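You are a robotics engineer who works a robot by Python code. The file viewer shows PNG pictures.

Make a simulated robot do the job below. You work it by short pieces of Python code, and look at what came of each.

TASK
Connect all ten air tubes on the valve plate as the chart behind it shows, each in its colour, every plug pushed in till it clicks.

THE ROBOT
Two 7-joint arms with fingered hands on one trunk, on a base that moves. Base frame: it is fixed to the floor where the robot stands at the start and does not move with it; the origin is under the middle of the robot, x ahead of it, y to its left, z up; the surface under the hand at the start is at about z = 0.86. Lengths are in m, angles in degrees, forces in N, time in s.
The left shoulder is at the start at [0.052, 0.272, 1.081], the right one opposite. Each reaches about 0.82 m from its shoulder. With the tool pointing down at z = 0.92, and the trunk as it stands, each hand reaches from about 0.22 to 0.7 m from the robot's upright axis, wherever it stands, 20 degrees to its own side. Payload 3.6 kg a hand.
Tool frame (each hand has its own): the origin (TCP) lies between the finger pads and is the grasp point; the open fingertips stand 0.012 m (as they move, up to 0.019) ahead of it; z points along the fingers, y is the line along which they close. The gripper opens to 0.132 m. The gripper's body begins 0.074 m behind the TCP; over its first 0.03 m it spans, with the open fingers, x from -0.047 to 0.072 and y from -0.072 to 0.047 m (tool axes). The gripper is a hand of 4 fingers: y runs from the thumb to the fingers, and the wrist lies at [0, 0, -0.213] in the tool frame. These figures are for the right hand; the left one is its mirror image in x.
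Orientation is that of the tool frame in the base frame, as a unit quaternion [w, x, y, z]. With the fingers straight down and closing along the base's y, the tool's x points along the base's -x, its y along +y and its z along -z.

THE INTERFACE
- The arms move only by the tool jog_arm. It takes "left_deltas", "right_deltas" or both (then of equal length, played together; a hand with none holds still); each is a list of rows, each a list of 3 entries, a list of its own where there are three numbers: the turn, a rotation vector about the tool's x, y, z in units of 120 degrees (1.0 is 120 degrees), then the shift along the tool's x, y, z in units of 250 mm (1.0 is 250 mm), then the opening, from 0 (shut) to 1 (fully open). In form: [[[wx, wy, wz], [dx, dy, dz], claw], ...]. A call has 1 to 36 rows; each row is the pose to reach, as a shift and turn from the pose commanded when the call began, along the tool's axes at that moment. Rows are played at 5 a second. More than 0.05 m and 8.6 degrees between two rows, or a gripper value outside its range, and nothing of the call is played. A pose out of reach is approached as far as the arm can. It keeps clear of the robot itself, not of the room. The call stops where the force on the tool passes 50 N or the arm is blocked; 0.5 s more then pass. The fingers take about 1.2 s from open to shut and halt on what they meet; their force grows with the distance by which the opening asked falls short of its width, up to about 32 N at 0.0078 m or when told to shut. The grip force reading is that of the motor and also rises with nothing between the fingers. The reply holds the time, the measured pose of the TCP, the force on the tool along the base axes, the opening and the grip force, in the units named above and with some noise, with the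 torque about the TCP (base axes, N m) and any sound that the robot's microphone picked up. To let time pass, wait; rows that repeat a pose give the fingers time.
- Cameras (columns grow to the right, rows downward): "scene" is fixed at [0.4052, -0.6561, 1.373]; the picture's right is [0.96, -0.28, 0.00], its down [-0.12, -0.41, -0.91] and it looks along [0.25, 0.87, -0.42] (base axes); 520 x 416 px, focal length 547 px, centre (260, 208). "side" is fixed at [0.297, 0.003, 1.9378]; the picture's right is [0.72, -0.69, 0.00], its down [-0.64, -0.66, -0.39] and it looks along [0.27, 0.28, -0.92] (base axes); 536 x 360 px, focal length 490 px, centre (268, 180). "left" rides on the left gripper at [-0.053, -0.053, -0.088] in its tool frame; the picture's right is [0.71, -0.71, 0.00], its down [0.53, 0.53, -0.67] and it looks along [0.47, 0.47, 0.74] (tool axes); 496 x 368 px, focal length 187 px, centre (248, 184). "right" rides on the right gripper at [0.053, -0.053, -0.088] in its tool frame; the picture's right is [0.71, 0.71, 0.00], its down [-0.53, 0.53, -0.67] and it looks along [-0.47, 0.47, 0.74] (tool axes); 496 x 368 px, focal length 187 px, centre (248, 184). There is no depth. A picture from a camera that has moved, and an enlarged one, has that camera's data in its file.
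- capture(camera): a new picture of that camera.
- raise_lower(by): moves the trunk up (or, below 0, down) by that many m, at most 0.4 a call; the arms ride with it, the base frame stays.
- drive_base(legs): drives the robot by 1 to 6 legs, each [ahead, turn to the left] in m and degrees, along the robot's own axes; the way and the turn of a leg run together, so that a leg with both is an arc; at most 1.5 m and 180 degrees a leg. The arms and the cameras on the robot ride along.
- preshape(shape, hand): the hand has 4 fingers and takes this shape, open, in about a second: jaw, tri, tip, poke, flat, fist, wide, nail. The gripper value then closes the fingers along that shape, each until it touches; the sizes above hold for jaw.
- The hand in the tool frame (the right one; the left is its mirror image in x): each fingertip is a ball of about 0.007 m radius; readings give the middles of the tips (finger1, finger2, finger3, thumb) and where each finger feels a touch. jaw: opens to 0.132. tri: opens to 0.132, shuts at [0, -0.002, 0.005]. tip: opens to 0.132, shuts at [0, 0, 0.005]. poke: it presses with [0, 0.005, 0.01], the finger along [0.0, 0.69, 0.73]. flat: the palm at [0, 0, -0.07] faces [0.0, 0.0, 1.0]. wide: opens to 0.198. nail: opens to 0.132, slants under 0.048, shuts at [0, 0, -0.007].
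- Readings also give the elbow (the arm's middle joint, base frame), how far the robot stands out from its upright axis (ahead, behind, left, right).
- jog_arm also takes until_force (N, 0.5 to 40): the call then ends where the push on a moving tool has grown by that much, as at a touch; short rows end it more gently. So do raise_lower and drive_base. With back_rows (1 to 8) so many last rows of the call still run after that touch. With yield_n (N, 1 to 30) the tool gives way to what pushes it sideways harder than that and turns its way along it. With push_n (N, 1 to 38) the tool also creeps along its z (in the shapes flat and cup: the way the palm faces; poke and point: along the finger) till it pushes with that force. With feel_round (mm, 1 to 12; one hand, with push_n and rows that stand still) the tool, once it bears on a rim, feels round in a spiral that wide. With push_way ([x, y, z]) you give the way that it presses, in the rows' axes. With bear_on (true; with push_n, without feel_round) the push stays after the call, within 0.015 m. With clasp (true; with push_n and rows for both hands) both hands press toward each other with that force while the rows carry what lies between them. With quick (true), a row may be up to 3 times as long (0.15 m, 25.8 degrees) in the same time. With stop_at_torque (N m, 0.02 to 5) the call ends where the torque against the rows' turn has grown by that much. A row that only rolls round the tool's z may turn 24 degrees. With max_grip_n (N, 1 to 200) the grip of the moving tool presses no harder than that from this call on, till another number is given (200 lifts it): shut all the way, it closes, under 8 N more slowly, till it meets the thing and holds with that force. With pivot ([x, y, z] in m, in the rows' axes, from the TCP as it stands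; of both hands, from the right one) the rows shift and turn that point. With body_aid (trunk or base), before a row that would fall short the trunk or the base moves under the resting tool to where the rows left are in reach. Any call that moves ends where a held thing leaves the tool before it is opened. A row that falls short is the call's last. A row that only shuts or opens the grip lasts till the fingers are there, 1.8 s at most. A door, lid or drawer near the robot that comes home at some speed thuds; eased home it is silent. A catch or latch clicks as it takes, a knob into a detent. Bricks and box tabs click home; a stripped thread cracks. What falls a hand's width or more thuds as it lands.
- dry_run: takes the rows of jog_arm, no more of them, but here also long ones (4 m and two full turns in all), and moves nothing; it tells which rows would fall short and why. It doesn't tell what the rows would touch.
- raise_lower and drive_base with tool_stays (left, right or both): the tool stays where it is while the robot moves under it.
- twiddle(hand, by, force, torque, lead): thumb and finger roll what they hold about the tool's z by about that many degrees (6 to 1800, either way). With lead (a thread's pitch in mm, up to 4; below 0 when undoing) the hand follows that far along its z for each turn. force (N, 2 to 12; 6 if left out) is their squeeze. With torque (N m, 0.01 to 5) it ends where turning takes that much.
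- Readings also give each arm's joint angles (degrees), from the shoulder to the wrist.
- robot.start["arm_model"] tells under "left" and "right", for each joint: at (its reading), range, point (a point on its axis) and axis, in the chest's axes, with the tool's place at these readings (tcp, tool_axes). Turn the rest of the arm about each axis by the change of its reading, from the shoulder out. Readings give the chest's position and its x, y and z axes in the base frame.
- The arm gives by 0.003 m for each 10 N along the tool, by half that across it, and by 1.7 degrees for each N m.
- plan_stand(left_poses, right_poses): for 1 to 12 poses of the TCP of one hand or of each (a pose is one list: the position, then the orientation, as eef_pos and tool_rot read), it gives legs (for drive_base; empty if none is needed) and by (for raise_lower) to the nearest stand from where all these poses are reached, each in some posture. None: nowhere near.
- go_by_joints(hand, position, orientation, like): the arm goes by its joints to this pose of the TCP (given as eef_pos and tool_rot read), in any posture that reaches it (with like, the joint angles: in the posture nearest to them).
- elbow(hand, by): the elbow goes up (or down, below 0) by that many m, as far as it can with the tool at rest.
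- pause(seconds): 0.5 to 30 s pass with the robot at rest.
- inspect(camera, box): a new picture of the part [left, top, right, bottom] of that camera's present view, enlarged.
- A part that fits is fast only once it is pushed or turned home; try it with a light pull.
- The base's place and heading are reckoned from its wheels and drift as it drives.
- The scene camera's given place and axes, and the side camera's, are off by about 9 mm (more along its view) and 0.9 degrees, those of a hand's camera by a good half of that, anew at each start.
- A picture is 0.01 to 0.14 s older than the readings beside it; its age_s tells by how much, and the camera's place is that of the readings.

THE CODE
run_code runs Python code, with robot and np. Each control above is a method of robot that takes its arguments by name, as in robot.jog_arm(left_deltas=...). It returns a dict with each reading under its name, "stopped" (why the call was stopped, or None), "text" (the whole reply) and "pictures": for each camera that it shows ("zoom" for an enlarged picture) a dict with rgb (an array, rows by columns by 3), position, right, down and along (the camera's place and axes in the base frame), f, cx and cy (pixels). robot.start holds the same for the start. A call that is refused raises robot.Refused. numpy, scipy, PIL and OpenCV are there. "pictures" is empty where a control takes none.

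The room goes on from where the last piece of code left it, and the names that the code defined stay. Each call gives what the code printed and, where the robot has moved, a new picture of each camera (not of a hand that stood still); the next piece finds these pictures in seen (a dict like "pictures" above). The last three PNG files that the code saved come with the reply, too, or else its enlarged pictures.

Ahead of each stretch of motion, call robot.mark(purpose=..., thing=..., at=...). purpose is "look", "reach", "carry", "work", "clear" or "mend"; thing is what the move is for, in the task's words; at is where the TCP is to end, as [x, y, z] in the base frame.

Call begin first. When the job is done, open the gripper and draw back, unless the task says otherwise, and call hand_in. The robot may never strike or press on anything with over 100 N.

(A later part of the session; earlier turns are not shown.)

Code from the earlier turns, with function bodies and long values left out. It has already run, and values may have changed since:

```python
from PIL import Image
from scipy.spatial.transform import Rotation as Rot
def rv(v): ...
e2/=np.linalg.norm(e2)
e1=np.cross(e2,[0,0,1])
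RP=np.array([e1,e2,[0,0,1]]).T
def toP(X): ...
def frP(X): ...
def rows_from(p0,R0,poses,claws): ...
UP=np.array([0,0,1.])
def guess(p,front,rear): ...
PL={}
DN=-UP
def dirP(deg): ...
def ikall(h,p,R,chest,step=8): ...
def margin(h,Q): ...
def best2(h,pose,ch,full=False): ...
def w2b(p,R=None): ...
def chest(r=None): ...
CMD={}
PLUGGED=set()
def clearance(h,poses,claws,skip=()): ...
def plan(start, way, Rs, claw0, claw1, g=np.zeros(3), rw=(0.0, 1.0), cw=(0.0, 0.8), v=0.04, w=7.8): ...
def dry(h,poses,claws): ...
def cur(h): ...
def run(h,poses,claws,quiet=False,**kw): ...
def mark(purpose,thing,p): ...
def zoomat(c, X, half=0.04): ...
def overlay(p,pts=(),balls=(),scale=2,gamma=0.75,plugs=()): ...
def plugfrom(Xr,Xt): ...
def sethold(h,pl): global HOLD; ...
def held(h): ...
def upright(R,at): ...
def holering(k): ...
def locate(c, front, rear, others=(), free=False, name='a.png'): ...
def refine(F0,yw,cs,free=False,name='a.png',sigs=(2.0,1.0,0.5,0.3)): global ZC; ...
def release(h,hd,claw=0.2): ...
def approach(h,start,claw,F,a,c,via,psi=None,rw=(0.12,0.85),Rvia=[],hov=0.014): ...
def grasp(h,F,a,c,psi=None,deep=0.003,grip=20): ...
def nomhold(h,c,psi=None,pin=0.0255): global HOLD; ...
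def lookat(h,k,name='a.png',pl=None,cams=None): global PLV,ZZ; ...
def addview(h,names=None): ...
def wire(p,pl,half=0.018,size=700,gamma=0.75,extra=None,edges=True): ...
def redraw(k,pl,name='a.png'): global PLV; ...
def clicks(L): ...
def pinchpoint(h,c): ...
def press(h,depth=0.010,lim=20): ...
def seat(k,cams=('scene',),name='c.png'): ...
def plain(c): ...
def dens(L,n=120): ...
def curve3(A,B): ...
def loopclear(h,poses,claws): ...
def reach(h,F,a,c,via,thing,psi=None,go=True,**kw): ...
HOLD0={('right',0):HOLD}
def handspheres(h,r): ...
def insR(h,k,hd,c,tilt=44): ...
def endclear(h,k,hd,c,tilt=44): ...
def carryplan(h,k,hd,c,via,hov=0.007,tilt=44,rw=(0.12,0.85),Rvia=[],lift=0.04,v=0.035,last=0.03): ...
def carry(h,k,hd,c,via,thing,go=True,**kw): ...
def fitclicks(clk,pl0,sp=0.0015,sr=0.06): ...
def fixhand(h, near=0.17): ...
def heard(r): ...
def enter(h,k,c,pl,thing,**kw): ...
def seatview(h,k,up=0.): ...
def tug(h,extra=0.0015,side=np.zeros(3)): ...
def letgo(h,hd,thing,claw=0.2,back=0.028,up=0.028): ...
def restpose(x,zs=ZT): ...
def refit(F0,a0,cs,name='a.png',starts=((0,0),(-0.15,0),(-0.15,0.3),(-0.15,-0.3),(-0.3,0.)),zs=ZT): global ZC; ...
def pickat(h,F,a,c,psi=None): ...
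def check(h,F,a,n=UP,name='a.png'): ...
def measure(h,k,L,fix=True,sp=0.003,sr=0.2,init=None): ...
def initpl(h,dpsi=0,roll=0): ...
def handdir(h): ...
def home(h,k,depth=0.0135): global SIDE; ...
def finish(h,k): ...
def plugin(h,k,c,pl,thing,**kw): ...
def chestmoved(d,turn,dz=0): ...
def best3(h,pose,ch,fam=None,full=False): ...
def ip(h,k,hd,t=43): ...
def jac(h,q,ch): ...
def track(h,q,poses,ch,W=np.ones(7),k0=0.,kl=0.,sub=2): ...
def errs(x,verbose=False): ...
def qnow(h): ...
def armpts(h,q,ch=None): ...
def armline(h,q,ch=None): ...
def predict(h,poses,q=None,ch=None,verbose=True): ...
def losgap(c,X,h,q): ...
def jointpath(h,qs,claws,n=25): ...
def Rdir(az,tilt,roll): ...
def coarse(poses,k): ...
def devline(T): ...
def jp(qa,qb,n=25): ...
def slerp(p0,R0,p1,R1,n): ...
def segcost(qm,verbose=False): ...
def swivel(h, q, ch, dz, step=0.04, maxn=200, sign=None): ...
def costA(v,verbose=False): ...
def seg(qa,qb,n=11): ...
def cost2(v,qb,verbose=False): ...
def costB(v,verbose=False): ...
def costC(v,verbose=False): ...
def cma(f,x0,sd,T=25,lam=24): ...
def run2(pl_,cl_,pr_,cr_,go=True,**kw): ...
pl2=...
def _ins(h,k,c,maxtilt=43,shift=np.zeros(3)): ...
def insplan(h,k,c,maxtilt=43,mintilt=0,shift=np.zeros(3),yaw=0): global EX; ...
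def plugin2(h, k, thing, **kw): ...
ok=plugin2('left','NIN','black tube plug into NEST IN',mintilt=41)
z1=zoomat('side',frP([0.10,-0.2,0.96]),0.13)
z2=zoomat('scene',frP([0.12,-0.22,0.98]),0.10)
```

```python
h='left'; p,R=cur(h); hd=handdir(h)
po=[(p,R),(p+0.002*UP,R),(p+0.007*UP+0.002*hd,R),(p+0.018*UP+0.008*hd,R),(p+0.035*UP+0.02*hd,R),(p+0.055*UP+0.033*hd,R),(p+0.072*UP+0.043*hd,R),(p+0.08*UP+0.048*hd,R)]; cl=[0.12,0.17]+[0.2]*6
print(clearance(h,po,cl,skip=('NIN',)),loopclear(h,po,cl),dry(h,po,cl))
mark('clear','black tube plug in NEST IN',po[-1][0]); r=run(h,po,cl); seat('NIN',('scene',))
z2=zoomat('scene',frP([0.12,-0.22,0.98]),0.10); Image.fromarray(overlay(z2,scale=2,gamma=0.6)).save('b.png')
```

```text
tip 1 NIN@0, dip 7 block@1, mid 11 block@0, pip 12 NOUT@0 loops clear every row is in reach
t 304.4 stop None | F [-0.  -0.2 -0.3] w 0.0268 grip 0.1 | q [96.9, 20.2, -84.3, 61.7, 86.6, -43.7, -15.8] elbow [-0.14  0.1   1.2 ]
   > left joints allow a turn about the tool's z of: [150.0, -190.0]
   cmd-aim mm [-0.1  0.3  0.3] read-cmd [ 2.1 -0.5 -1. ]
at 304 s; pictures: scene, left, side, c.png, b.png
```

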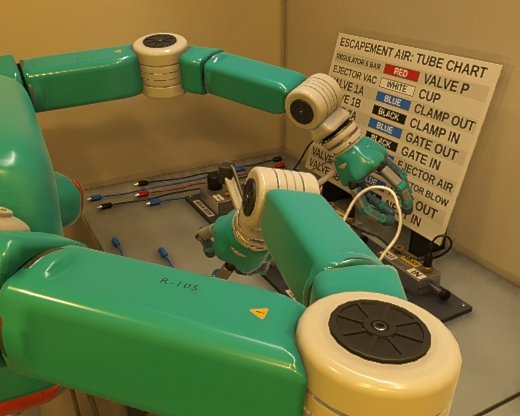

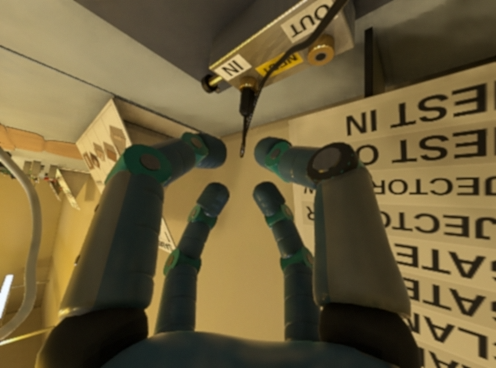

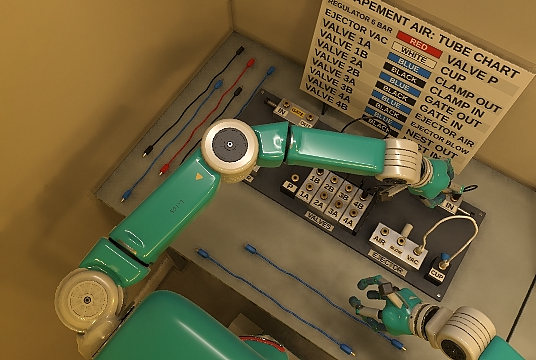

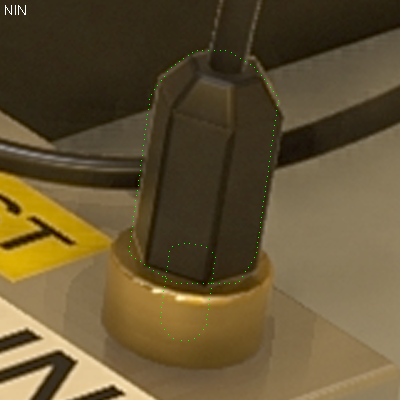

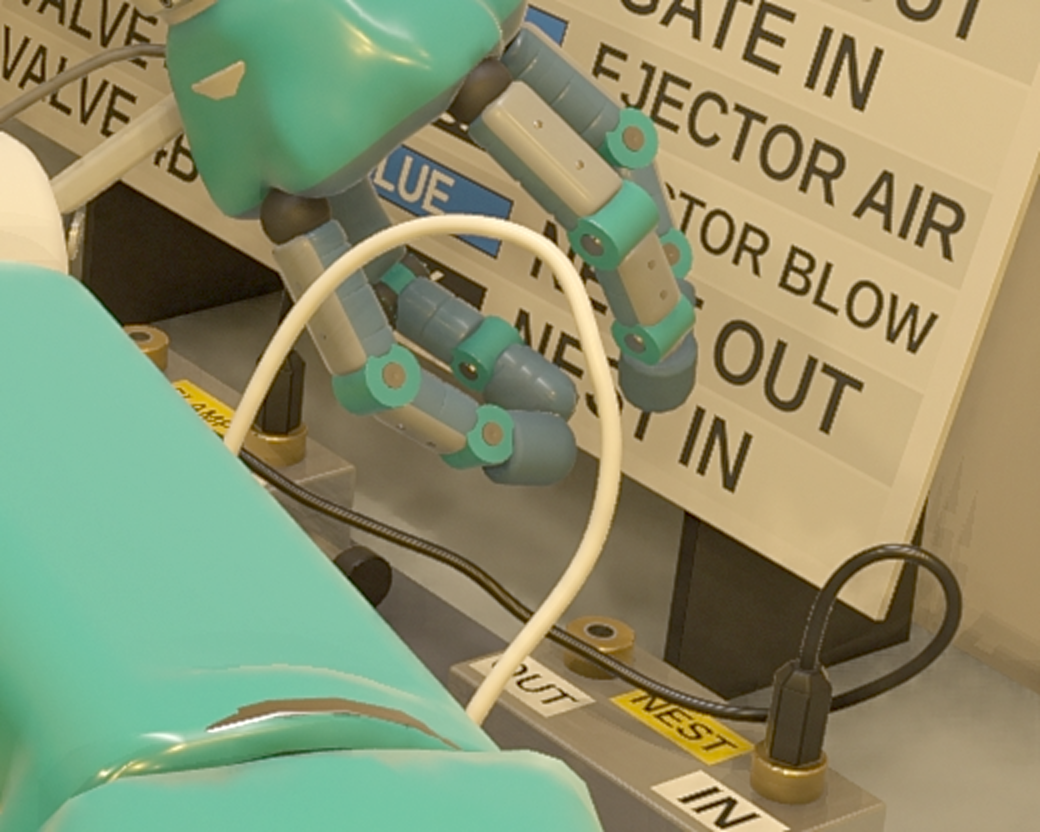

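```python
ch=chest()
def sols(h,pose,ch=None,step=2):
    Q,E=ikall(h,*w2b(*pose),ch or chest(),8); Ep=toP(E) if len(Q) else []
    o=np.argsort(Q[:,2]) if len(Q) else []
    for i in [i for i in o if Q[i,5]<0][::step]: print('    ',np.degrees(Q[i]).round().astype(int).tolist(),Ep[i].round(2),int(margin(h,Q[i])))
for k in ('L5f','L4f','L3f','L2f','L1f'):
    F_,a_=PL[k]; print(k,toP(F_).round(3),np.degrees(np.arctan2(a_@e2,a_@e1)).round())
    for psi in (42,):
        pp=pickat('left',F_,a_,0,psi); print(' ',psi,clearance('left',[pp],[0.235])); sols('left',pp,step=3)
```

```text
L5f [0.251 0.263 0.866] 1.0
  42 tip -0 table@0, dip 0 table@0, mid 6 table@0, pip 10 block@0, palm 17 block@0, prox 18 block@0
     [94, 45, -144, 55, 95, -2, -168] [-0.16  0.25  1.19] 2
     [86, 52, -120, 55, 80, -12, -171] [-0.17  0.29  1.17] 0
     [59, 51, -56, 55, 55, -37, 165] [-0.2   0.32  1.07] 7
     [51, 43, -32, 55, 43, -45, 154] [-0.21  0.3   1.03] 18
     [48, 33, -8, 55, 30, -52, 141] [-0.21  0.27  1.  ] 30
     [48, 21, 16, 55, 15, -57, 127] [-0.2   0.22  0.98] 44
     [53, 11, 40, 55, -1, -59, 112] [-0.19  0.17  0.98] 33
     [62, 4, 64, 55, -15, -57, 98] [-0.18  0.13  1.01] 26
     [72, 1, 88, 56, -28, -53, 84] [-0.16  0.1   1.05] 24
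     [83, 3, 112, 56, -40, -46, 72] [-0.15  0.09  1.09] 26
     [91, 9, 136, 55, -52, -37, 59] [-0.14  0.11  1.14] 10
L4f [0.151 0.298 0.866] -1.0
  42 tip -0 table@0, dip 0 table@0, mid 6 table@0, pip 8 block@0
     [100, 64, -144, 86, -5, -15, -81] [-0.21  0.33  1.24] 2
     [87, 72, -120, 87, 28, -18, -128] [-0.23  0.37  1.21] 27
     [72, 75, -96, 87, 41, -24, -153] [-0.25  0.39  1.17] 19
     [56, 74, -72, 87, 46, -31, -169] [-0.27  0.4   1.13] 3
     [29, 52, -16, 85, 40, -54, 156] [-0.3   0.37  0.99] 15
     [27, 32, 8, 85, 28, -66, 136] [-0.29  0.29  0.93] 36
     [34, 12, 32, 86, 13, -74, 114] [-0.27  0.2   0.91] 35
     [46, -1, 56, 86, -2, -76, 93] [-0.23  0.12  0.94] 21
     [61, -7, 80, 87, -14, -74, 75] [-0.2   0.07  0.99] 15
     [77, -7, 104, 87, -24, -69, 59] [-0.17  0.05  1.06] 16
     [92, 1, 128, 86, -33, -60, 42] [-0.15  0.06  1.13] 18
L3f [0.243 0.322 0.866] 1.0
  42 tip -0 table@0, dip 0 table@0, mid 6 table@0, pip 11 table@0
     [91, 49, -144, 51, -151, -6, 75] [-0.17  0.28  1.19] 2
     [80, 57, -112, 51, 104, -12, 156] [-0.19  0.32  1.16] 16
     [70, 58, -88, 51, 85, -21, 158] [-0.2   0.33  1.13] 13
     [60, 56, -64, 51, 71, -30, 154] [-0.21  0.34  1.09] 18
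     [52, 51, -40, 51, 59, -39, 147] [-0.22  0.33  1.06] 25
     [48, 42, -16, 51, 45, -47, 137] [-0.22  0.3   1.02] 35
     [47, 32, 8, 50, 29, -54, 125] [-0.21  0.27  1.  ] 46
     [50, 21, 32, 51, 12, -58, 112] [-0.2   0.22  0.99] 44
     [57, 13, 56, 51, -4, -59, 98] [-0.18  0.18  1.  ] 36
     [67, 9, 80, 51, -19, -56, 84] [-0.16  0.15  1.03] 32
     [77, 10, 104, 51, -34, -51, 72] [-0.15  0.14  1.08] 32
     [86, 14, 128, 51, -48, -44, 60] [-0.14  0.15  1.12] 18
L2f [0.141 0.353 0.866] 1.0
  42 tip -0 table@0, dip 0 table@0, mid 6 table@0, pip 11 table@0
     [98, 69, -144, 83, -18, -11, -71] [-0.23  0.35  1.24] 2
     [85, 76, -120, 83, 29, -12, -131] [-0.25  0.39  1.21] 27
     [70, 79, -96, 84, 47, -19, -160] [-0.27  0.4   1.17] 12
     [39, 73, -48, 83, 54, -34, 172] [-0.31  0.42  1.09] 0
     [29, 63, -24, 83, 50, -45, 159] [-0.32  0.4   1.03] 13
     [24, 46, 0, 82, 40, -58, 142] [-0.31  0.35  0.96] 30
     [29, 26, 24, 83, 25, -70, 121] [-0.29  0.27  0.92] 44
     [39, 10, 48, 83, 9, -77, 100] [-0.25  0.19  0.92] 32
     [54, 1, 72, 84, -6, -77, 81] [-0.2   0.13  0.97] 24
     [70, -1, 96, 84, -19, -73, 63] [-0.17  0.1   1.03] 22
     [85, 5, 120, 83, -31, -66, 46] [-0.14  0.1   1.11] 27
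     [98, 17, 144, 83, -42, -54, 27] [-0.14  0.13  1.19] 2
L1f [0.26  0.367 0.866] -2.0
  42 wrist -3 wall@0, tip -0 table@0, dip 0 table@0, mid 6 table@0, pip 11 table@0, palm 17 wall@0, body 19 wall@0, prox 19 wall@0
     [79, 44, -144, 22, -155, -25, 82] [-0.17  0.27  1.12] 2
     [71, 48, -96, 22, 142, -26, 102] [-0.18  0.29  1.1 ] 20
     [67, 48, -72, 22, 115, -30, 108] [-0.18  0.29  1.09] 20
     [63, 46, -48, 22, 92, -34, 110] [-0.18  0.29  1.08] 19
     [60, 42, -24, 22, 70, -39, 109] [-0.18  0.28  1.07] 19
     [59, 38, 0, 21, 49, -43, 105] [-0.18  0.27  1.07] 19
     [60, 34, 24, 22, 29, -46, 100] [-0.18  0.26  1.06] 19
     [63, 30, 48, 22, 9, -47, 94] [-0.17  0.25  1.06] 19
     [67, 28, 72, 22, -11, -47, 87] [-0.17  0.24  1.07] 20
     [71, 27, 96, 22, -32, -45, 80] [-0.16  0.24  1.08] 20
     [75, 29, 120, 22, -52, -42, 75] [-0.16  0.24  1.09] 19
     [79, 32, 144, 22, -74, -38, 71] [-0.16  0.24  1.11] 2
at 304 s; pictures: none, as the robot has not moved
```

```python
FL,aL=refine(PL['L5f'][0],np.arctan2(PL['L5f'][1][1],PL['L5f'][1][0]),('scene','side'),sigs=(0.8,0.3),name='a.png')
FR,aR=refine(PL['F3l'][0],np.arctan2(PL['F3l'][1][1],PL['F3l'][1][0]),('scene','side'),sigs=(0.8,0.3),name='b.png')
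ppL=pickat('left',FL,aL,0,45); R0=cur('left')[1]; v=Rot.from_matrix(R0.T@ppL[1]).as_rotvec(); print('rot tool axes',np.degrees(v).round())
pl_,cl_=approach('left',cur('left'),0.2,FL,aL,0,[frP([0.10,-0.2,1.14]),frP([0.10,0.02,1.17]),frP([0.2,0.24,1.04])],45,rw=(0.12,0.85))
print(len(pl_),clearance('left',pl_,cl_),loopclear('left',pl_,cl_),dry('left',pl_,cl_)); Q=predict('left',pl_); print(np.degrees(Q[::4]).round())
pr_,cr_=approach('right',cur('right'),0.235,FR,aR,0,[frP([-0.185,-0.03,0.95])],47)
print(len(pr_),clearance('right',pr_,cr_),loopclear('right',pr_,cr_),dry('right',pr_,cr_)); Q=predict('right',pr_)
```

```text
front [0.2509 0.2635 0.8662] yaw 0.8 pitch 0.0 roll 0.0 score 0.287
front [-0.1851  0.0484  0.8662] yaw 90.5 pitch 0.0 roll 0.0 score 0.352
rot tool axes [ 37. -25. 145.]
31 tip 14 table@30, dip 15 table@30 loops clear left hand would fall short: row 27, 28, 29, 30, 31 (row 27: joint 7 at its end (1 is at the shoulder); short by 0.02 m and 3.0 degrees; another posture of the arm reaches the last pose; with body_aid the robot looks for a place from which the rows are in reach)
   model: end q [76, 55, -92, 54, 79, -27, -191] elbow [-0.18  0.31  1.14] maxY 0.344 minZ 1.144 margin -19 minq2 22 err 0.0 other arm 0.26 forearm-loop 0.121 1B
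[[  98.   22.  -83.   64.   87.  -45.  -15.]
 [ 102.   35.  -73.   72.   93.  -61.  -31.]
 [ 102.   44.  -69.   75.   95.  -73.  -60.]
 [ 100.   51.  -69.   78.   92.  -79.  -89.]
 [  97.   58.  -71.   81.   86.  -78. -117.]
 [  93.   63.  -75.   83.   79.  -70. -144.]
 [  87.   67.  -81.   80.   73.  -53. -170.]
 [  79.   58.  -90.   60.   77.  -32. -189.]]
9 tip 14 table@8, dip 16 table@8 loops clear every row is in reach
   model: end q [82, 13, -84, 98, 69, -38, 148] elbow [-0.17 -0.39  1.1 ] maxY -0.388 minZ 1.103 margin 15 minq2 13 err 0.0 other arm 0.18 forearm-loop 0.145 white
at 304 s; pictures: scene, side, a.png, b.png
```

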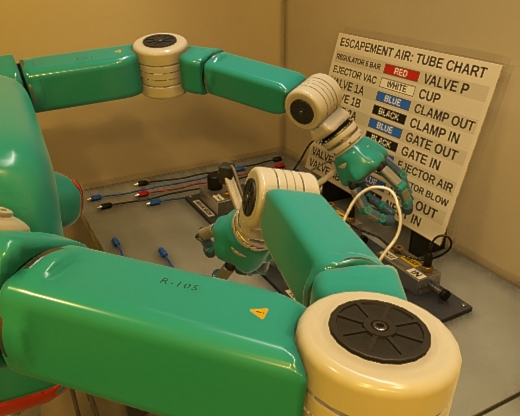

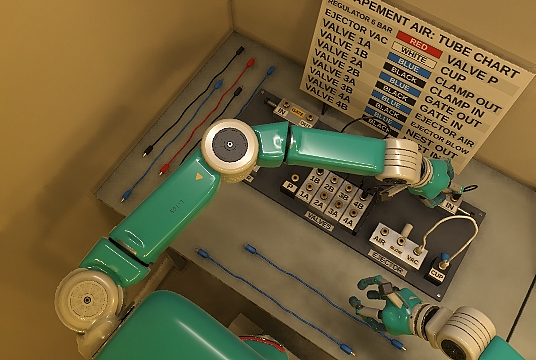

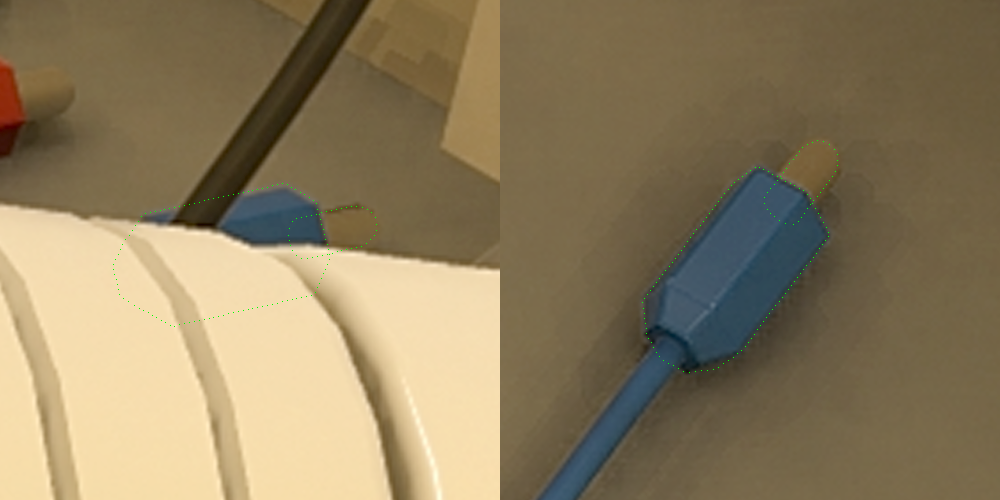

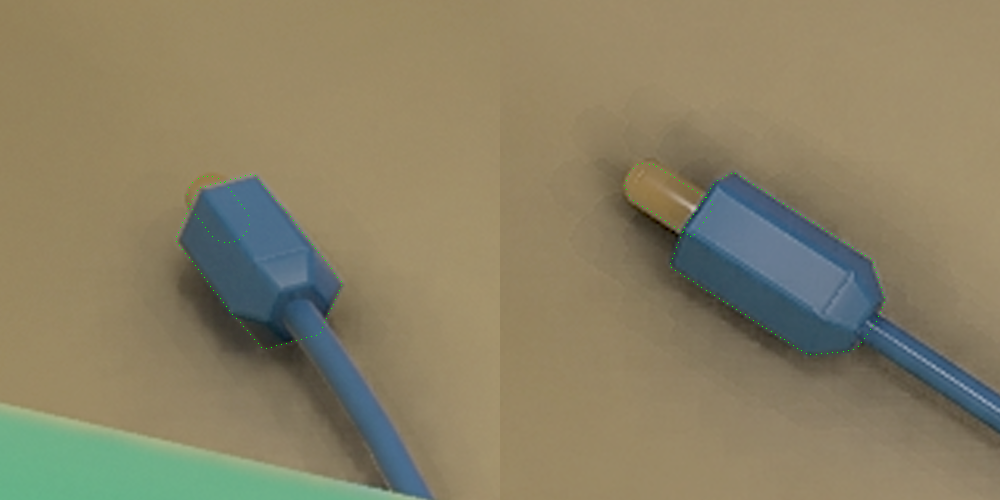

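```python
def elbowbound(h,poses,ch=None):
    # largest plate Y and lowest z that the elbow could take at any swivel
    S,E0,W0,_=armpts(h,qnow(h),ch); l1=np.linalg.norm(E0-S); l2=np.linalg.norm(W0-E0); out=[]
    for p,R in poses:
        W=p-0.213*R[:,2]; d=np.linalg.norm(W-S); u=(W-S)/d; t=(l1*l1-l2*l2+d*d)/(2*d); r=np.sqrt(max(l1*l1-t*t,0)); c=S+t*u
        out.append((toP(c)[1]+r*np.sqrt(1-(u@e2)**2),c[2]-r*np.sqrt(1-u[2]**2)))
    return np.array(out)
def rolled(R0,R1,extra=-360,n=3,tilts=None):
    # orientations between R0 and R1: z axis by the short way, roll the long way
    z0,z1=R0[:,2],R1[:,2]; c=np.cross(z0,z1); ang=np.arctan2(np.linalg.norm(c),z0@z1); c/=np.linalg.norm(c)
    Rm=rv(c*ang)@R0; M=Rm.T@R1; ro=np.arctan2(M[1,0],M[0,0])+np.radians(extra); print('   roll',np.degrees(ro).round(),'swing',np.degrees(ang).round()); out=[]
    for i,s in enumerate(np.linspace(0,1,n+2)[1:-1]):
        R=rv(c*ang*s)@R0@rv([0,0,ro*s])
        if tilts is not None and tilts[i] is not None:
            z=R[:,2]; ax=np.cross(z,DN); R=rv(ax/np.linalg.norm(ax)*(np.arccos(z@DN)-np.radians(tilts[i])))@R
        out.append(R)
    return out
print(elbowbound('left',[ppL,cur('left')]))
for via,tl in [([(0.10,-0.2,1.14),(0.15,0.02,1.2),(0.22,0.24,1.1)],(35,25,30)),([(0.11,-0.2,1.15),(0.17,0.05,1.22),(0.23,0.24,1.12)],(30,20,25)),([(0.11,-0.2,1.14),(0.16,0.05,1.17),(0.22,0.22,1.08)],(30,15,20))]:
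    Rv=rolled(R0,ppL[1],-360,3,tl)
    pl_,cl_=approach('left',cur('left'),0.2,FL,aL,0,[frP(v) for v in via],45,rw=(0.08,0.95),Rvia=Rv)
    print(len(pl_),clearance('left',pl_,cl_),loopclear('left',pl_,cl_),dry('left',pl_,cl_)[:200]); Q=predict('left',pl_); print('   bound',elbowbound('left',pl_)[:,0].max().round(3),'q4',np.degrees(Q[::4,3]).round())
```

```text
[[0.30532048 0.99758538]
 [0.10464717 1.03694485]]
   roll -209.0 swing 33.0
38 tip 14 table@37, dip 15 table@37 loops clear left hand would fall short: row 16, 17, 18, 19 (row 16: the arm is stretched; short by 0.02 m and 161.0 degrees; another posture of the arm reaches the last pose; with body_aid the robot looks for a p
   model: end q [69, 54, -76, 54, 70, -34, 166] elbow [-0.18  0.31  1.12] maxY 0.327 minZ 1.118 margin 5 minq2 22 err 0.0 other arm 0.26 forearm-loop 0.120 1B
   bound 0.327 q4 [64. 72. 72. 68. 60. 55. 55. 56. 60. 55.]
   roll -209.0 swing 33.0
39 tip 14 table@38, dip 15 table@38 loops clear left hand would fall short: row 17, 18, 19, 20 (row 17: the arm is stretched; short by 0.023 m and 178.0 degrees; another posture of the arm reaches the last pose; with body_aid the robot looks for a 
   model: end q [71, 54, -80, 54, 72, -32, 167] elbow [-0.18  0.31  1.12] maxY 0.321 minZ 1.125 margin 4 minq2 22 err 0.0 other arm 0.26 forearm-loop 0.120 1B
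   bound 0.322 q4 [64. 66. 62. 54. 41. 27. 29. 38. 53. 58.]
   roll -209.0 swing 33.0
38 dip 12 chart@26, tip 14 table@37, mid 14 chart@26, pip 16 chart@26 loops clear left hand would fall short: row 16, 17, 18, 19 (row 16: the arm is stretched; short by 0.017 m and 136.0 degrees; another posture of the arm reaches the last pose; with body_aid the robot looks for a 
   model: end q [73, 54, -84, 54, 74, -31, 168] elbow [-0.18  0.31  1.13] maxY 0.320 minZ 1.130 margin 3 minq2 22 err 0.0 other arm 0.26 forearm-loop 0.120 1B
   bound 0.321 q4 [64. 68. 66. 59. 46. 36. 36. 46. 57. 55.]
at 304 s; pictures: scene, side
```

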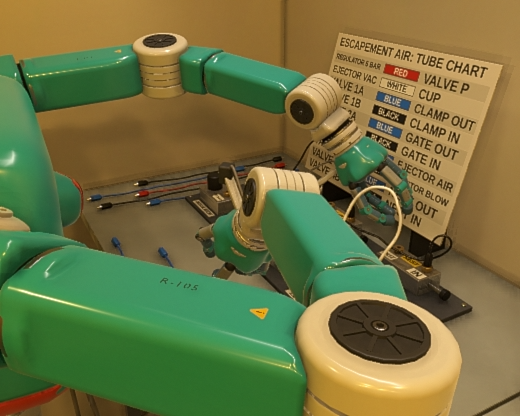

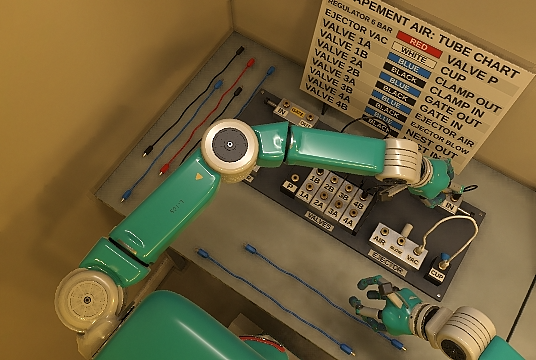

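```python
def mkrows(h,poses,claws):
    rows=rows_from(*CMD[h],[w2b(*x) for x in poses],claws); prev=np.zeros(3)
    for r_ in rows:
        v=np.array(r_[0])*120; nv=np.linalg.norm(v)
        if nv>1e-6:
            alt=v*(1-360/nv)
            if np.linalg.norm(alt-prev)<np.linalg.norm(v-prev): v=alt
        prev=v; r_[0]=[float(t) for t in v/120]
    return rows
Rv=rolled(R0,ppL[1],-360,3,(36,27,32))
pl_,cl_=plan(cur('left'),[frP(v) for v in [(0.10,-0.2,1.14),(0.15,0.02,1.2),(0.22,0.24,1.1)]]+[ppL[0]+0.05*UP,ppL[0]+0.014*UP],Rv+[ppL[1]],0.2,0.235,rw=(0.06,0.97),v=0.046,w=8.3)
print(len(pl_),clearance('left',pl_,cl_),loopclear('left',pl_,cl_)); Q=predict('left',pl_); print('   bound',elbowbound('left',pl_)[:,0].max().round(3))
st=[(np.linalg.norm(b[0]-a_[0]),np.degrees(np.linalg.norm(Rot.from_matrix(b[1]@a_[1].T).as_rotvec()))) for a_,b in zip(pl_[:-1],pl_[1:])]; print(np.max(st,0))
pr2,cr2=plan(cur('right'),[frP([-0.185,-0.03,0.95]),pickat('right',FR,aR,0,47)[0]+0.05*UP,pickat('right',FR,aR,0,47)[0]+0.014*UP],pickat('right',FR,aR,0,47)[1],0.235,0.235,v=0.02)
k=len(pl_)-len(pr2); pr2=[cur('right')]*k+pr2; cr2=[0.235]*len(pr2)
run2(pl_,cl_,pr2,cr2,go=False)
```

```text
roll -209.0 swing 33.0
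34 tip 14 table@33, dip 15 table@33 loops clear
   model: end q [69, 54, -76, 54, 70, -34, 166] elbow [-0.18  0.31  1.12] maxY 0.327 minZ 1.118 margin 6 minq2 23 err 0.0 other arm 0.26 forearm-loop 0.122 1B
   bound 0.326
[0.03766606 7.44600095]
34 every row is in reach
at 304 s; pictures: scene, side
```

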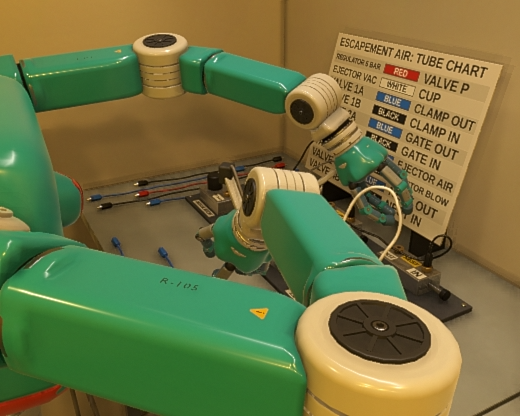

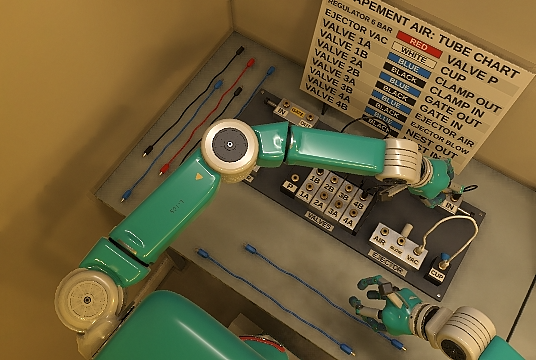

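```python
mark('reach','blue tubes for VALVE 4A (right hand) and VALVE 1A (left hand)',pickat('right',FR,aR,0,47)[0])
r=run2(pl_,cl_,pr2,cr2)
FR2,aR2=check('right',FR,aR); FL2,aL2=check('left',FL,aL,name='b.png')
```

```text
34 every row is in reach
t 311.7 stop None | F [-0.1  0.3  0.1] w 0.0306 grip 0.1 | q [79.2, 54.1, -99.6, 53.8, 83.4, -24.2, 170.3] elbow [-0.18  0.3   1.16]
   > left joints allow a turn about the tool's z of: [340.0, 0.0]
   > right joints allow a turn about the tool's z of: [50.0, -230.0]
   cmd-aim mm [-0.  -0.2 -0.4]
t 311.7 stop None | F [0.9 0.6 0.3] w 0.0309 grip 0.0 | q [75.4, 11.7, -78.1, 97.9, 66.3, -45.4, 143.8] elbow [-0.18 -0.39  1.07]
   > left joints allow a turn about the tool's z of: [340.0, 0.0]
   > right joints allow a turn about the tool's z of: [50.0, -230.0]
   cmd-aim mm [ 1.  -0.4 -0.3]
   moved mm [-1.9 -0.8  0. ] deg -0.4 score 0.307
   moved mm [-2.8  0.3  0. ] deg -0.5 score 0.328
at 312 s; pictures: scene, right, left, side, a.png, b.png
```

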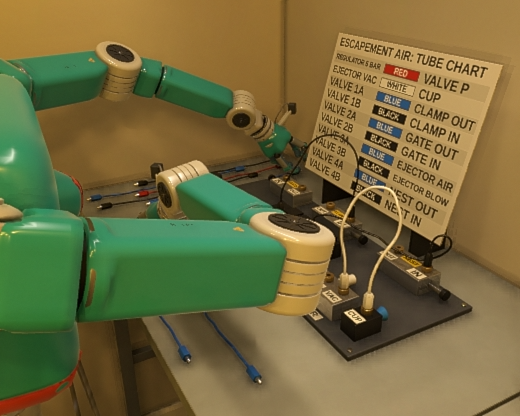

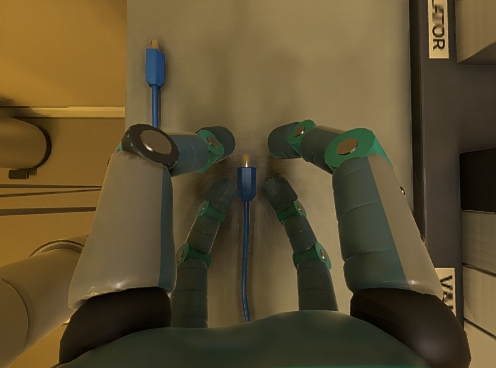

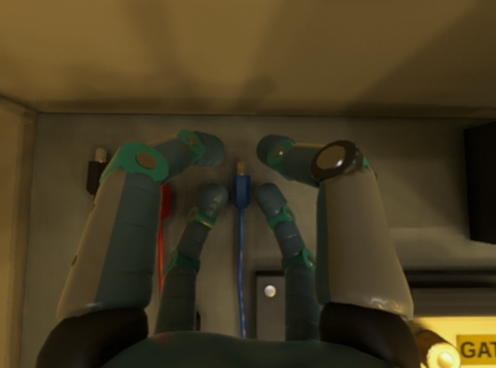

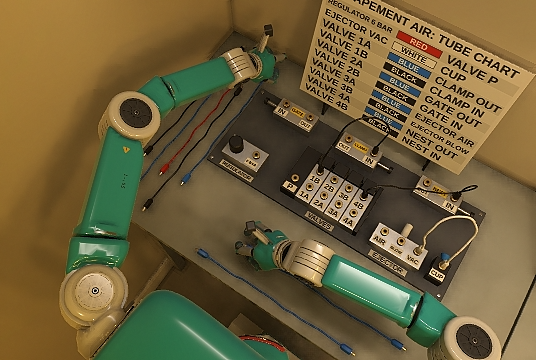

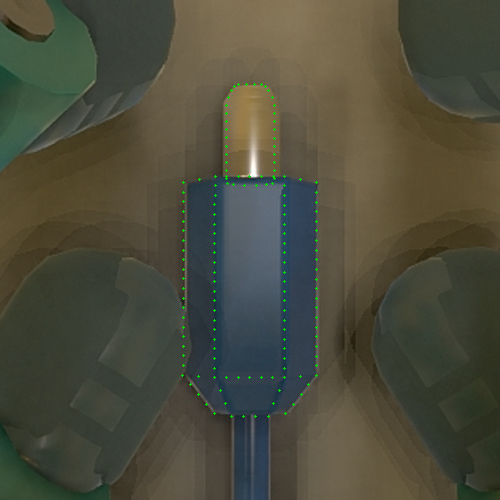

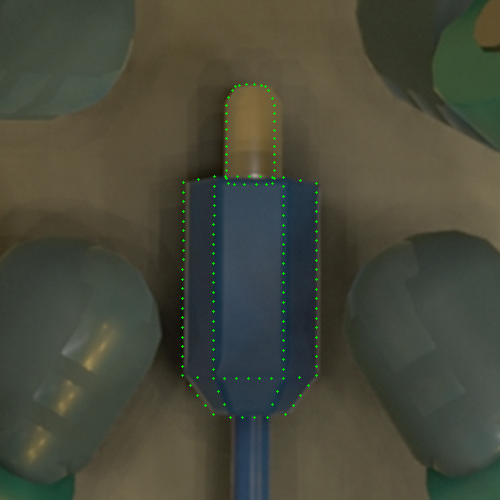

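```python
h='right'; mark('reach','blue tube for VALVE 4A, first plug',pickat(h,FR2,aR2,0,47)[0])
r=grasp(h,FR2,aR2,0,psi=47,deep=0.002)
HOLD=HOLD0[('right',0)]
for hd in(160,170,180,190): endclear(h,'4A',dirP(hd),0,42)
po,cl=carryplan(h,'4A',dirP(175),0,[frP([-0.15,0.0,0.935]),frP([-0.05,-0.09,0.95])],tilt=42,rw=(0.05,0.8),lift=0.03)
print(len(po),clearance(h,po[2:],cl[2:]),'|',loopclear(h,po,cl),'|',dry(h,po,cl)); Q=predict(h,po)
```

```text
t 328.8 stop None | F [-0.7  1.2  3.8] w 0.0229 grip 20.0 | q [73.4, 11.2, -79.4, 97.4, 64.1, -44.6, 143.9] elbow [-0.18 -0.39  1.06]
   > left_mean force: [-0.19, 0.06, -0.3]
   > right_mean force: [-0.37, 0.32, 2.63]
   > right_touch: [-, [-0.0046, 0.0122, 0.0071], [-0.0115, 0.0044, 0.0069], -]
   > right joints allow a turn about the tool's z of: [50.0, -220.0]
   cmd-aim mm [-0.2 -0.5  0.4] read-cmd [0.7 0.7 0.4]
   tips [[-0.0004, 0.0007, -0.0038], [-0.0003, 0.0131, 0.0033], [-0.013, 0.0006, 0.0034], [0.0007, -0.0089, 0.0003]]
4A seated: tip 3 4A@0, dip 6 block@0, mid 9 block@0, pip 14 block@0 | loops clear | (28, array([ 108,    5, -104,   83,   68,  -78,   79]), array([-0.18, -0.31,  1.22]))
4A seated: tip 3 4A@0, dip 6 block@0, mid 10 block@0, pip 18 block@0 | loops clear | (32, array([ 107,   10, -104,   90,   61,  -73,   75]), array([-0.18, -0.33,  1.23]))
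4A seated: tip 3 4A@0, dip 6 block@0, mid 12 block@0 | loops clear | (37, array([ 96,  16, -94,  96,  49, -77,  63]), array([-0.17, -0.38,  1.18]))
4A seated: tip 3 4A@0, dip 6 block@0, mid 10 block@0 | loops clear | (43, array([ 95,  21, -94, 100,  45, -70,  55]), array([-0.17, -0.41,  1.18]))
20 tip 16 4A@17 | loops clear | every row is in reach
   model: end q [108, 14, -103, 94, 60, -71, 71] elbow [-0.17 -0.35  1.24] maxY -0.338 minZ 1.062 margin 28 minq2 12 err 0.0 other arm 0.31 forearm-loop 0.146 white
at 330 s; pictures: scene, right, side
```

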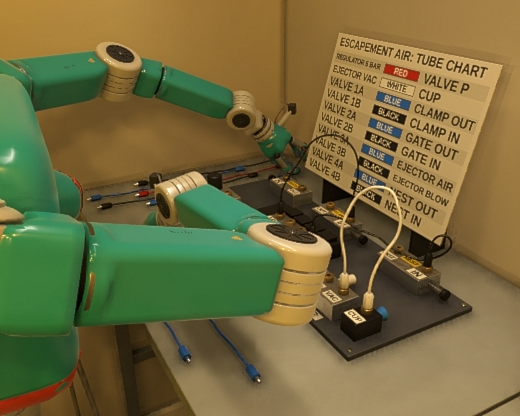

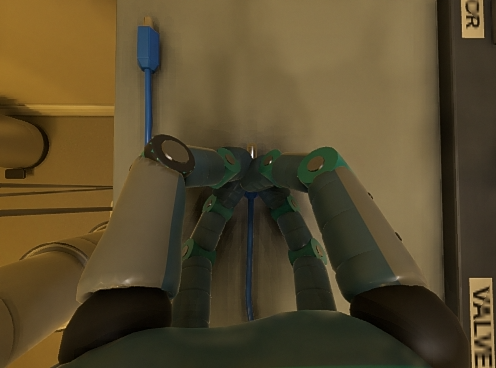

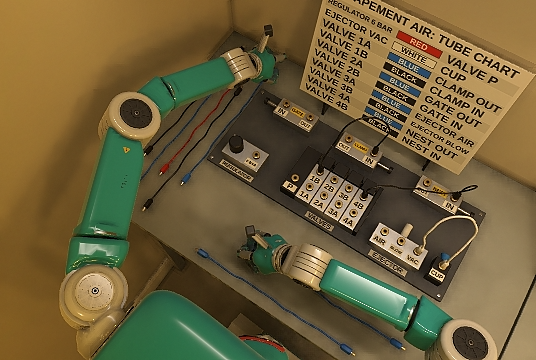

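```python
r=carry(h,'4A',dirP(175),0,[frP([-0.15,0.0,0.935]),frP([-0.05,-0.09,0.95])],'blue tube, first plug to VALVE 4A',tilt=42,rw=(0.05,0.8),lift=0.03)
```

```text
20 tip 16 4A@17 | loops clear | every row is in reach
t 336.8 stop None | F [-0.4  1.4 -0.3] w 0.0226 grip 20.7 | q [108.8, 14.1, -102.7, 94.2, 60.4, -70.9, 71.4] elbow [-0.18 -0.35  1.24]
   > right_touch: [-, [-0.0034, 0.0115, 0.0074], [-0.0106, 0.003, 0.0076], -]
   > right joints allow a turn about the tool's z of: [160.0, -80.0]
   cmd-aim mm [-0.1  0.3  0.1] read-cmd [-1.2  1.1 -0.7]
   tips [[-0.0004, 0.0007, -0.0038], [-0.0003, 0.0131, 0.0033], [-0.0122, 0.0002, 0.0018], [0.0007, -0.0089, 0.0003]]
at 338 s; pictures: scene, right, side, a.png
```

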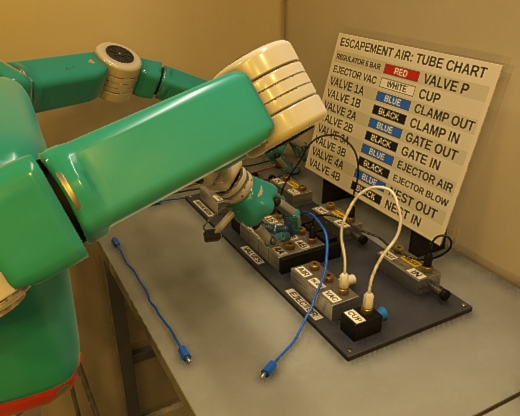

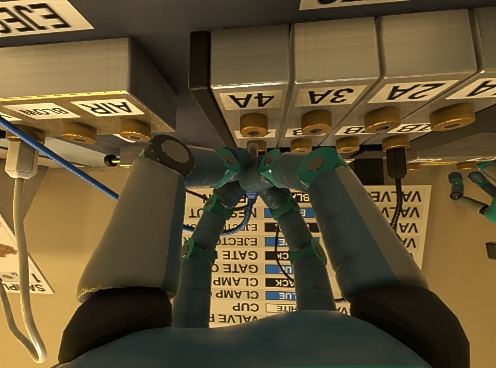

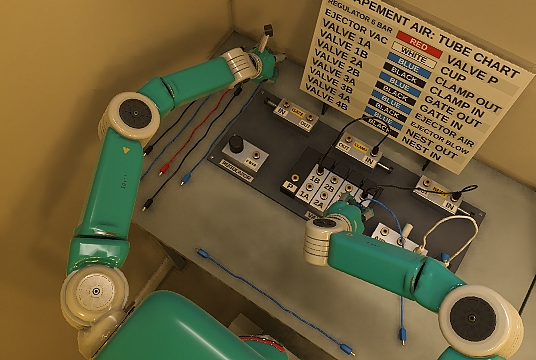

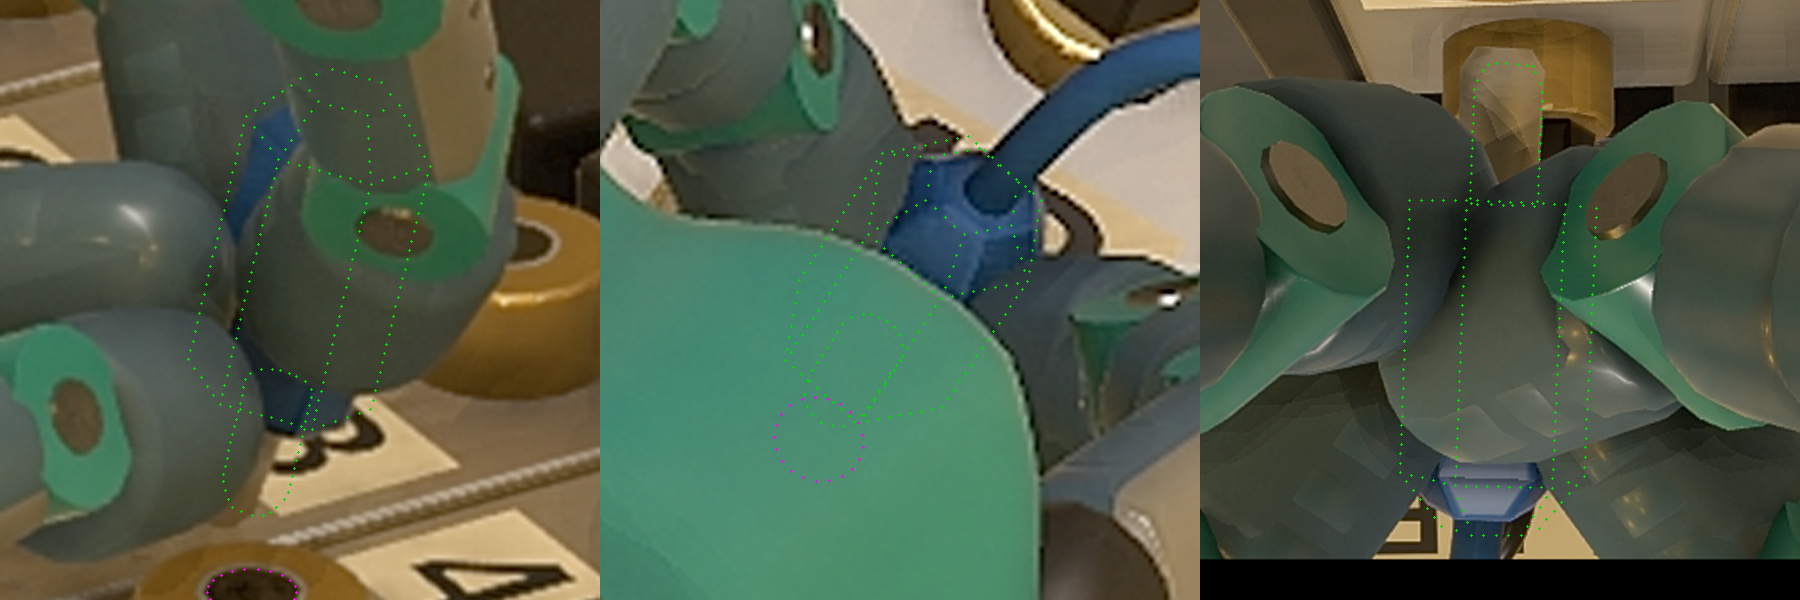

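```python
pl2=measure(h,'4A',[('tip',(1502,55)),('pinsil',(1461,95)),('pinsil',(1545,90)),('sh',(1441,463)),('sh',(1533,463)),('rear',(1459,516)),('rear',(1519,518)),('rearc',(990,190)),('sh',(914,166)),('sil',(886,245)),('sil',(1042,225)),('pinsil',(273,465)),('pinsil',(257,505)),('front',(310,435)),('sh',(258,122))])
```

```text
ports ['1A', '3A', '4A', 'AIR'] shift [-0.6  0.4  0.5] [ 1.9 -0.4 -3. ] res px 1.5
res [ 0.   1.3  0.4  0.7 -0.1 -1.  -0.4 -0.5 -0.4 -0.5  0.3  0.5  0.1  0.1
 -2.   0.3 -3.2 -0.3 -0.1  0.1  0.3 -0.3 -0.2 -0.2] tip sd mm [0.3 0.2 0.2]
tip - port mm [-2.3  0.1  7.9] axis [-0.275  0.089 -0.957]
at 342 s; pictures: a.png
```

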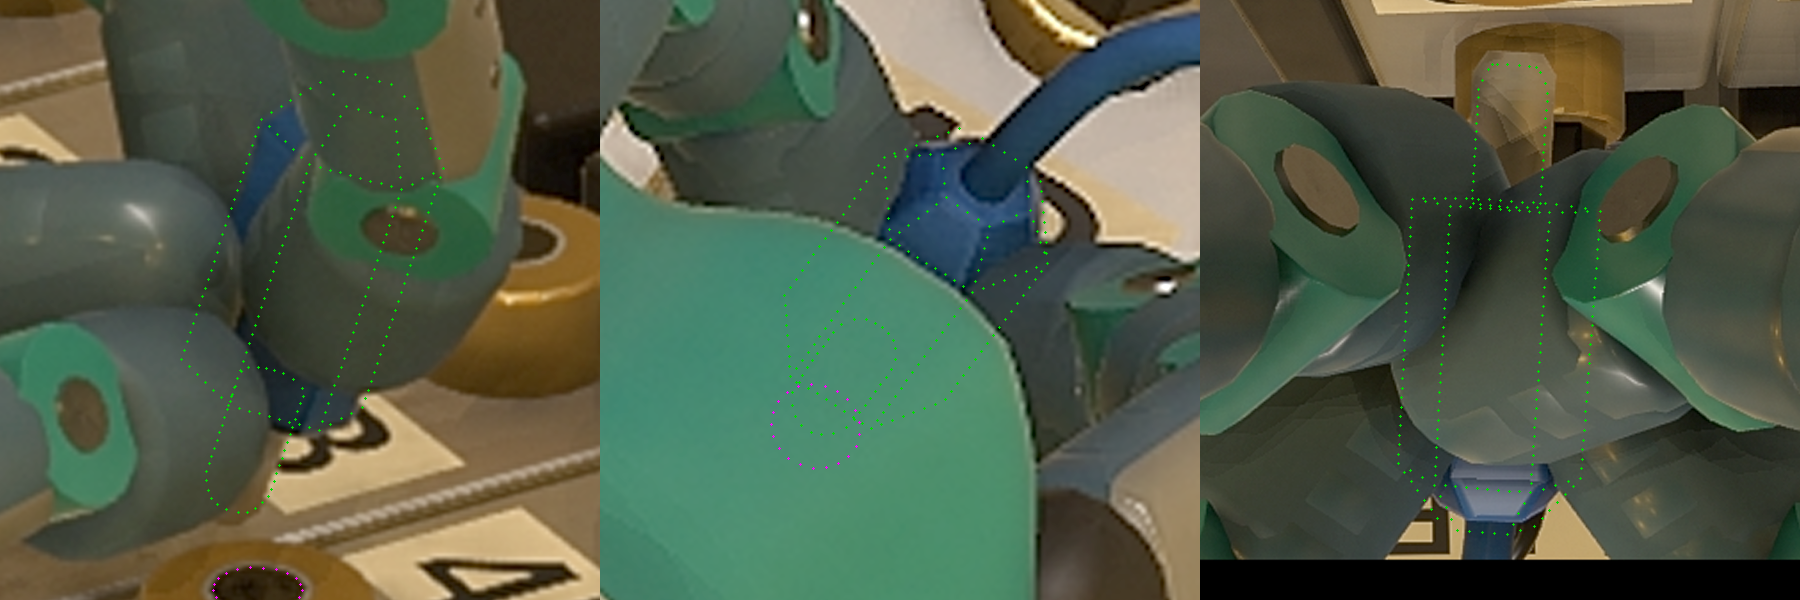

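```python
ok=plugin(h,'4A',0,pl2,'blue tube plug into VALVE 4A',maxtilt=45); print(ok)
```

```text
lever 0.023 hand tilt 58.6 left to the hole 13.6
10 tip 5 4A@7, dip 10 block@9, mid 13 block@9
t 344.6 stop None | F [ 1.2 -1.5  3.6] w 0.0226 grip 20.4 | q [109.1, 10.5, -105.4, 93.0, 58.5, -72.9, 73.0] elbow [-0.18 -0.33  1.23]
   > right_touch: [-, [-0.0028, 0.0117, 0.0074], [-0.0114, 0.003, 0.0068], -]
   > right joints allow a turn about the tool's z of: [160.0, -40.0]
   cmd-aim mm [ 0.   0.1 -0. ] read-cmd [1.5 0.1 0.9]
t 347.6 stop None | F [ 4.7 -2.9 17.1] w 0.0194 grip 32.4 | q [108.2, 9.5, -106.0, 92.9, 56.7, -73.8, 74.8] elbow [-0.18 -0.33  1.23]
   > right_touch: [-, [-0.0038, 0.0116, 0.0072], [-0.0111, 0.0029, 0.007], -]
   > right joints allow a turn about the tool's z of: [160.0, -40.0]
   > heard: snap
   cmd-aim mm [ 0.4 -0.  -0.4] read-cmd [ 3.  -0.8  8.5]
   tips [[-0.0148, -0.0004, -0.0156], [-0.0001, 0.0129, 0.0021], [-0.0108, -0.0006, 0.0018], [-0.0001, -0.0002, -0.0056]]
t 349.4 stop None | F [ 1.2 -0.3 -4.1] w 0.0193 grip 32.7 | q [108.3, 10.1, -105.4, 93.1, 58.0, -73.2, 73.3] elbow [-0.18 -0.33  1.23]
   > right_touch: [-, [-0.0031, 0.0123, 0.0071], [-0.0106, 0.0032, 0.0074], -]
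   > right joints allow a turn about the tool's z of: [160.0, -40.0]
   cmd-aim mm [-0.2  0.   0.2] read-cmd [ 0.2  0.4 -2.4]
True
at 351 s; pictures: scene, right, side, a.png
```

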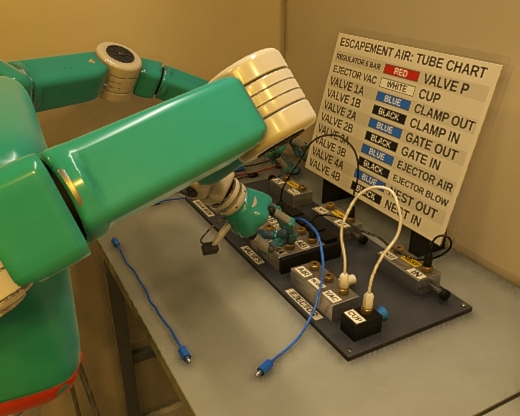

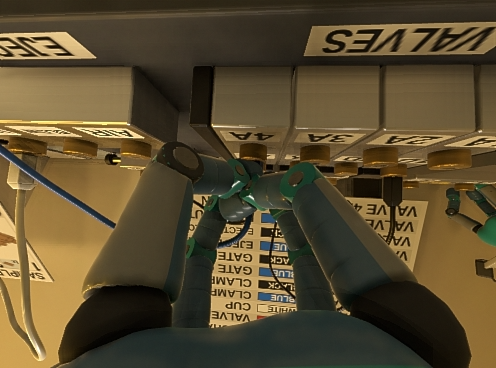

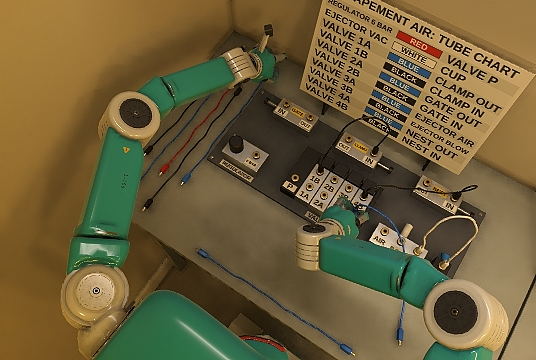

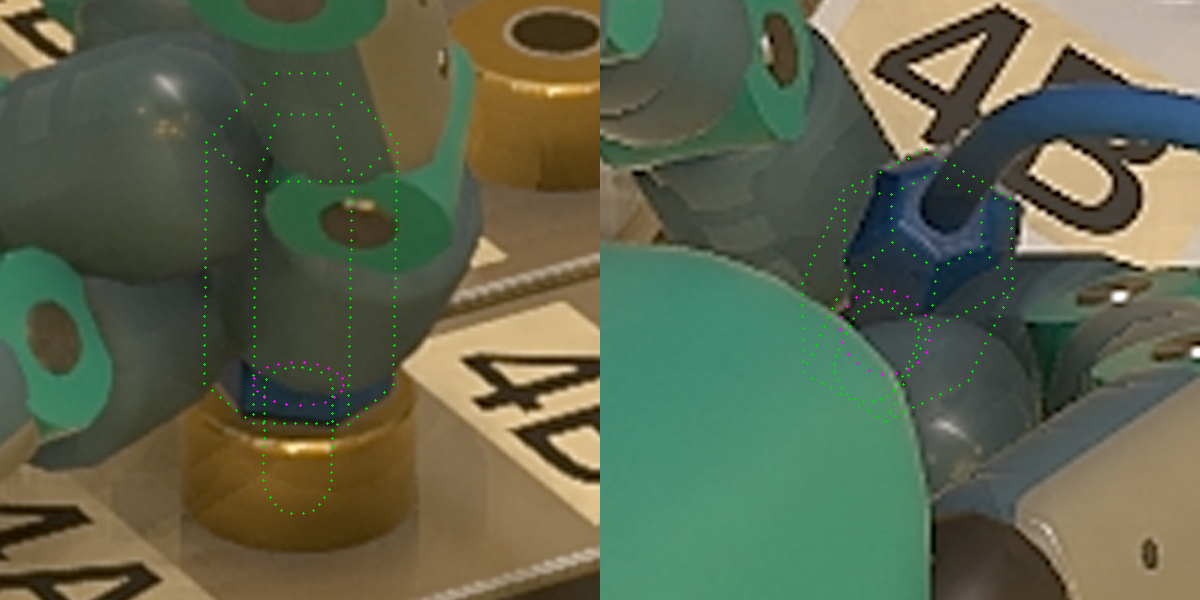

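```python
r=letgo(h,handdir(h),'blue tube plug in VALVE 4A'); print(r['right_fingertips']); seat('4A',('scene','right'))
F0,yw=guess(plain('scene'),(258,375),(270,363)); a0=np.array([np.cos(yw),np.sin(yw),0])
F,a,n=refit(F0,a0,('scene','side'))
for ps in(40,45,50,55): pp=pickat(h,F,a,0,ps); print(ps,clearance(h,[pp],[0.235]),'|',loopclear(h,[pp],[0.235]),best2(h,w2b(*pp),chest(),True))
```

```text
t 353.7 stop None | F [ 0.  -0.9  0.1] w 0.0261 grip 0.1 | q [111.6, 11.7, -101.9, 98.9, 60.7, -77.5, 75.1] elbow [-0.18 -0.33  1.25]
   > right joints allow a turn about the tool's z of: [160.0, -40.0]
   cmd-aim mm [ 0.2  0.1 -0.1] read-cmd [1.  0.1 0.6]
[[0.0198, 0.0, 0.0054], [-0.0002, 0.0198, 0.004], [-0.0205, 0.0005, 0.0051], [0.0, -0.0196, 0.0044]]
front [-0.1755 -0.3297  0.8662] yaw -156.8 pitch -0.0 roll -0.6 score 0.374
40 tip -0 table@0, dip 0 table@0, mid 5 table@0, pip 10 table@0 | white loop -37 wrist@0 (21, array([ 102,   24, -124,   78,  143,  -91,  -23]), array([-0.17, -0.42,  1.21]))
45 tip -0 table@0, dip 1 table@0, mid 7 table@0, pip 13 table@0 | white loop -20 wrist@0 (24, array([  98,   30, -114,   84,  133,  -91,  -16]), array([-0.17, -0.46,  1.2 ]))
50 tip -0 table@0, dip 3 table@0, mid 9 table@0, pip 16 table@0 | white loop -2 wrist@0 (29, array([  99,   33, -114,   89,  130,  -85,  -14]), array([-0.17, -0.47,  1.21]))
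55 tip -0 table@0, dip 4 table@0, mid 12 table@0, pip 20 table@0 | white loop 16 wrist@0 (32, array([ 101,   36, -114,   95,  128,  -80,  -11]), array([-0.18, -0.48,  1.23]))
at 354 s; pictures: scene, right, side, c.png, a.png
```

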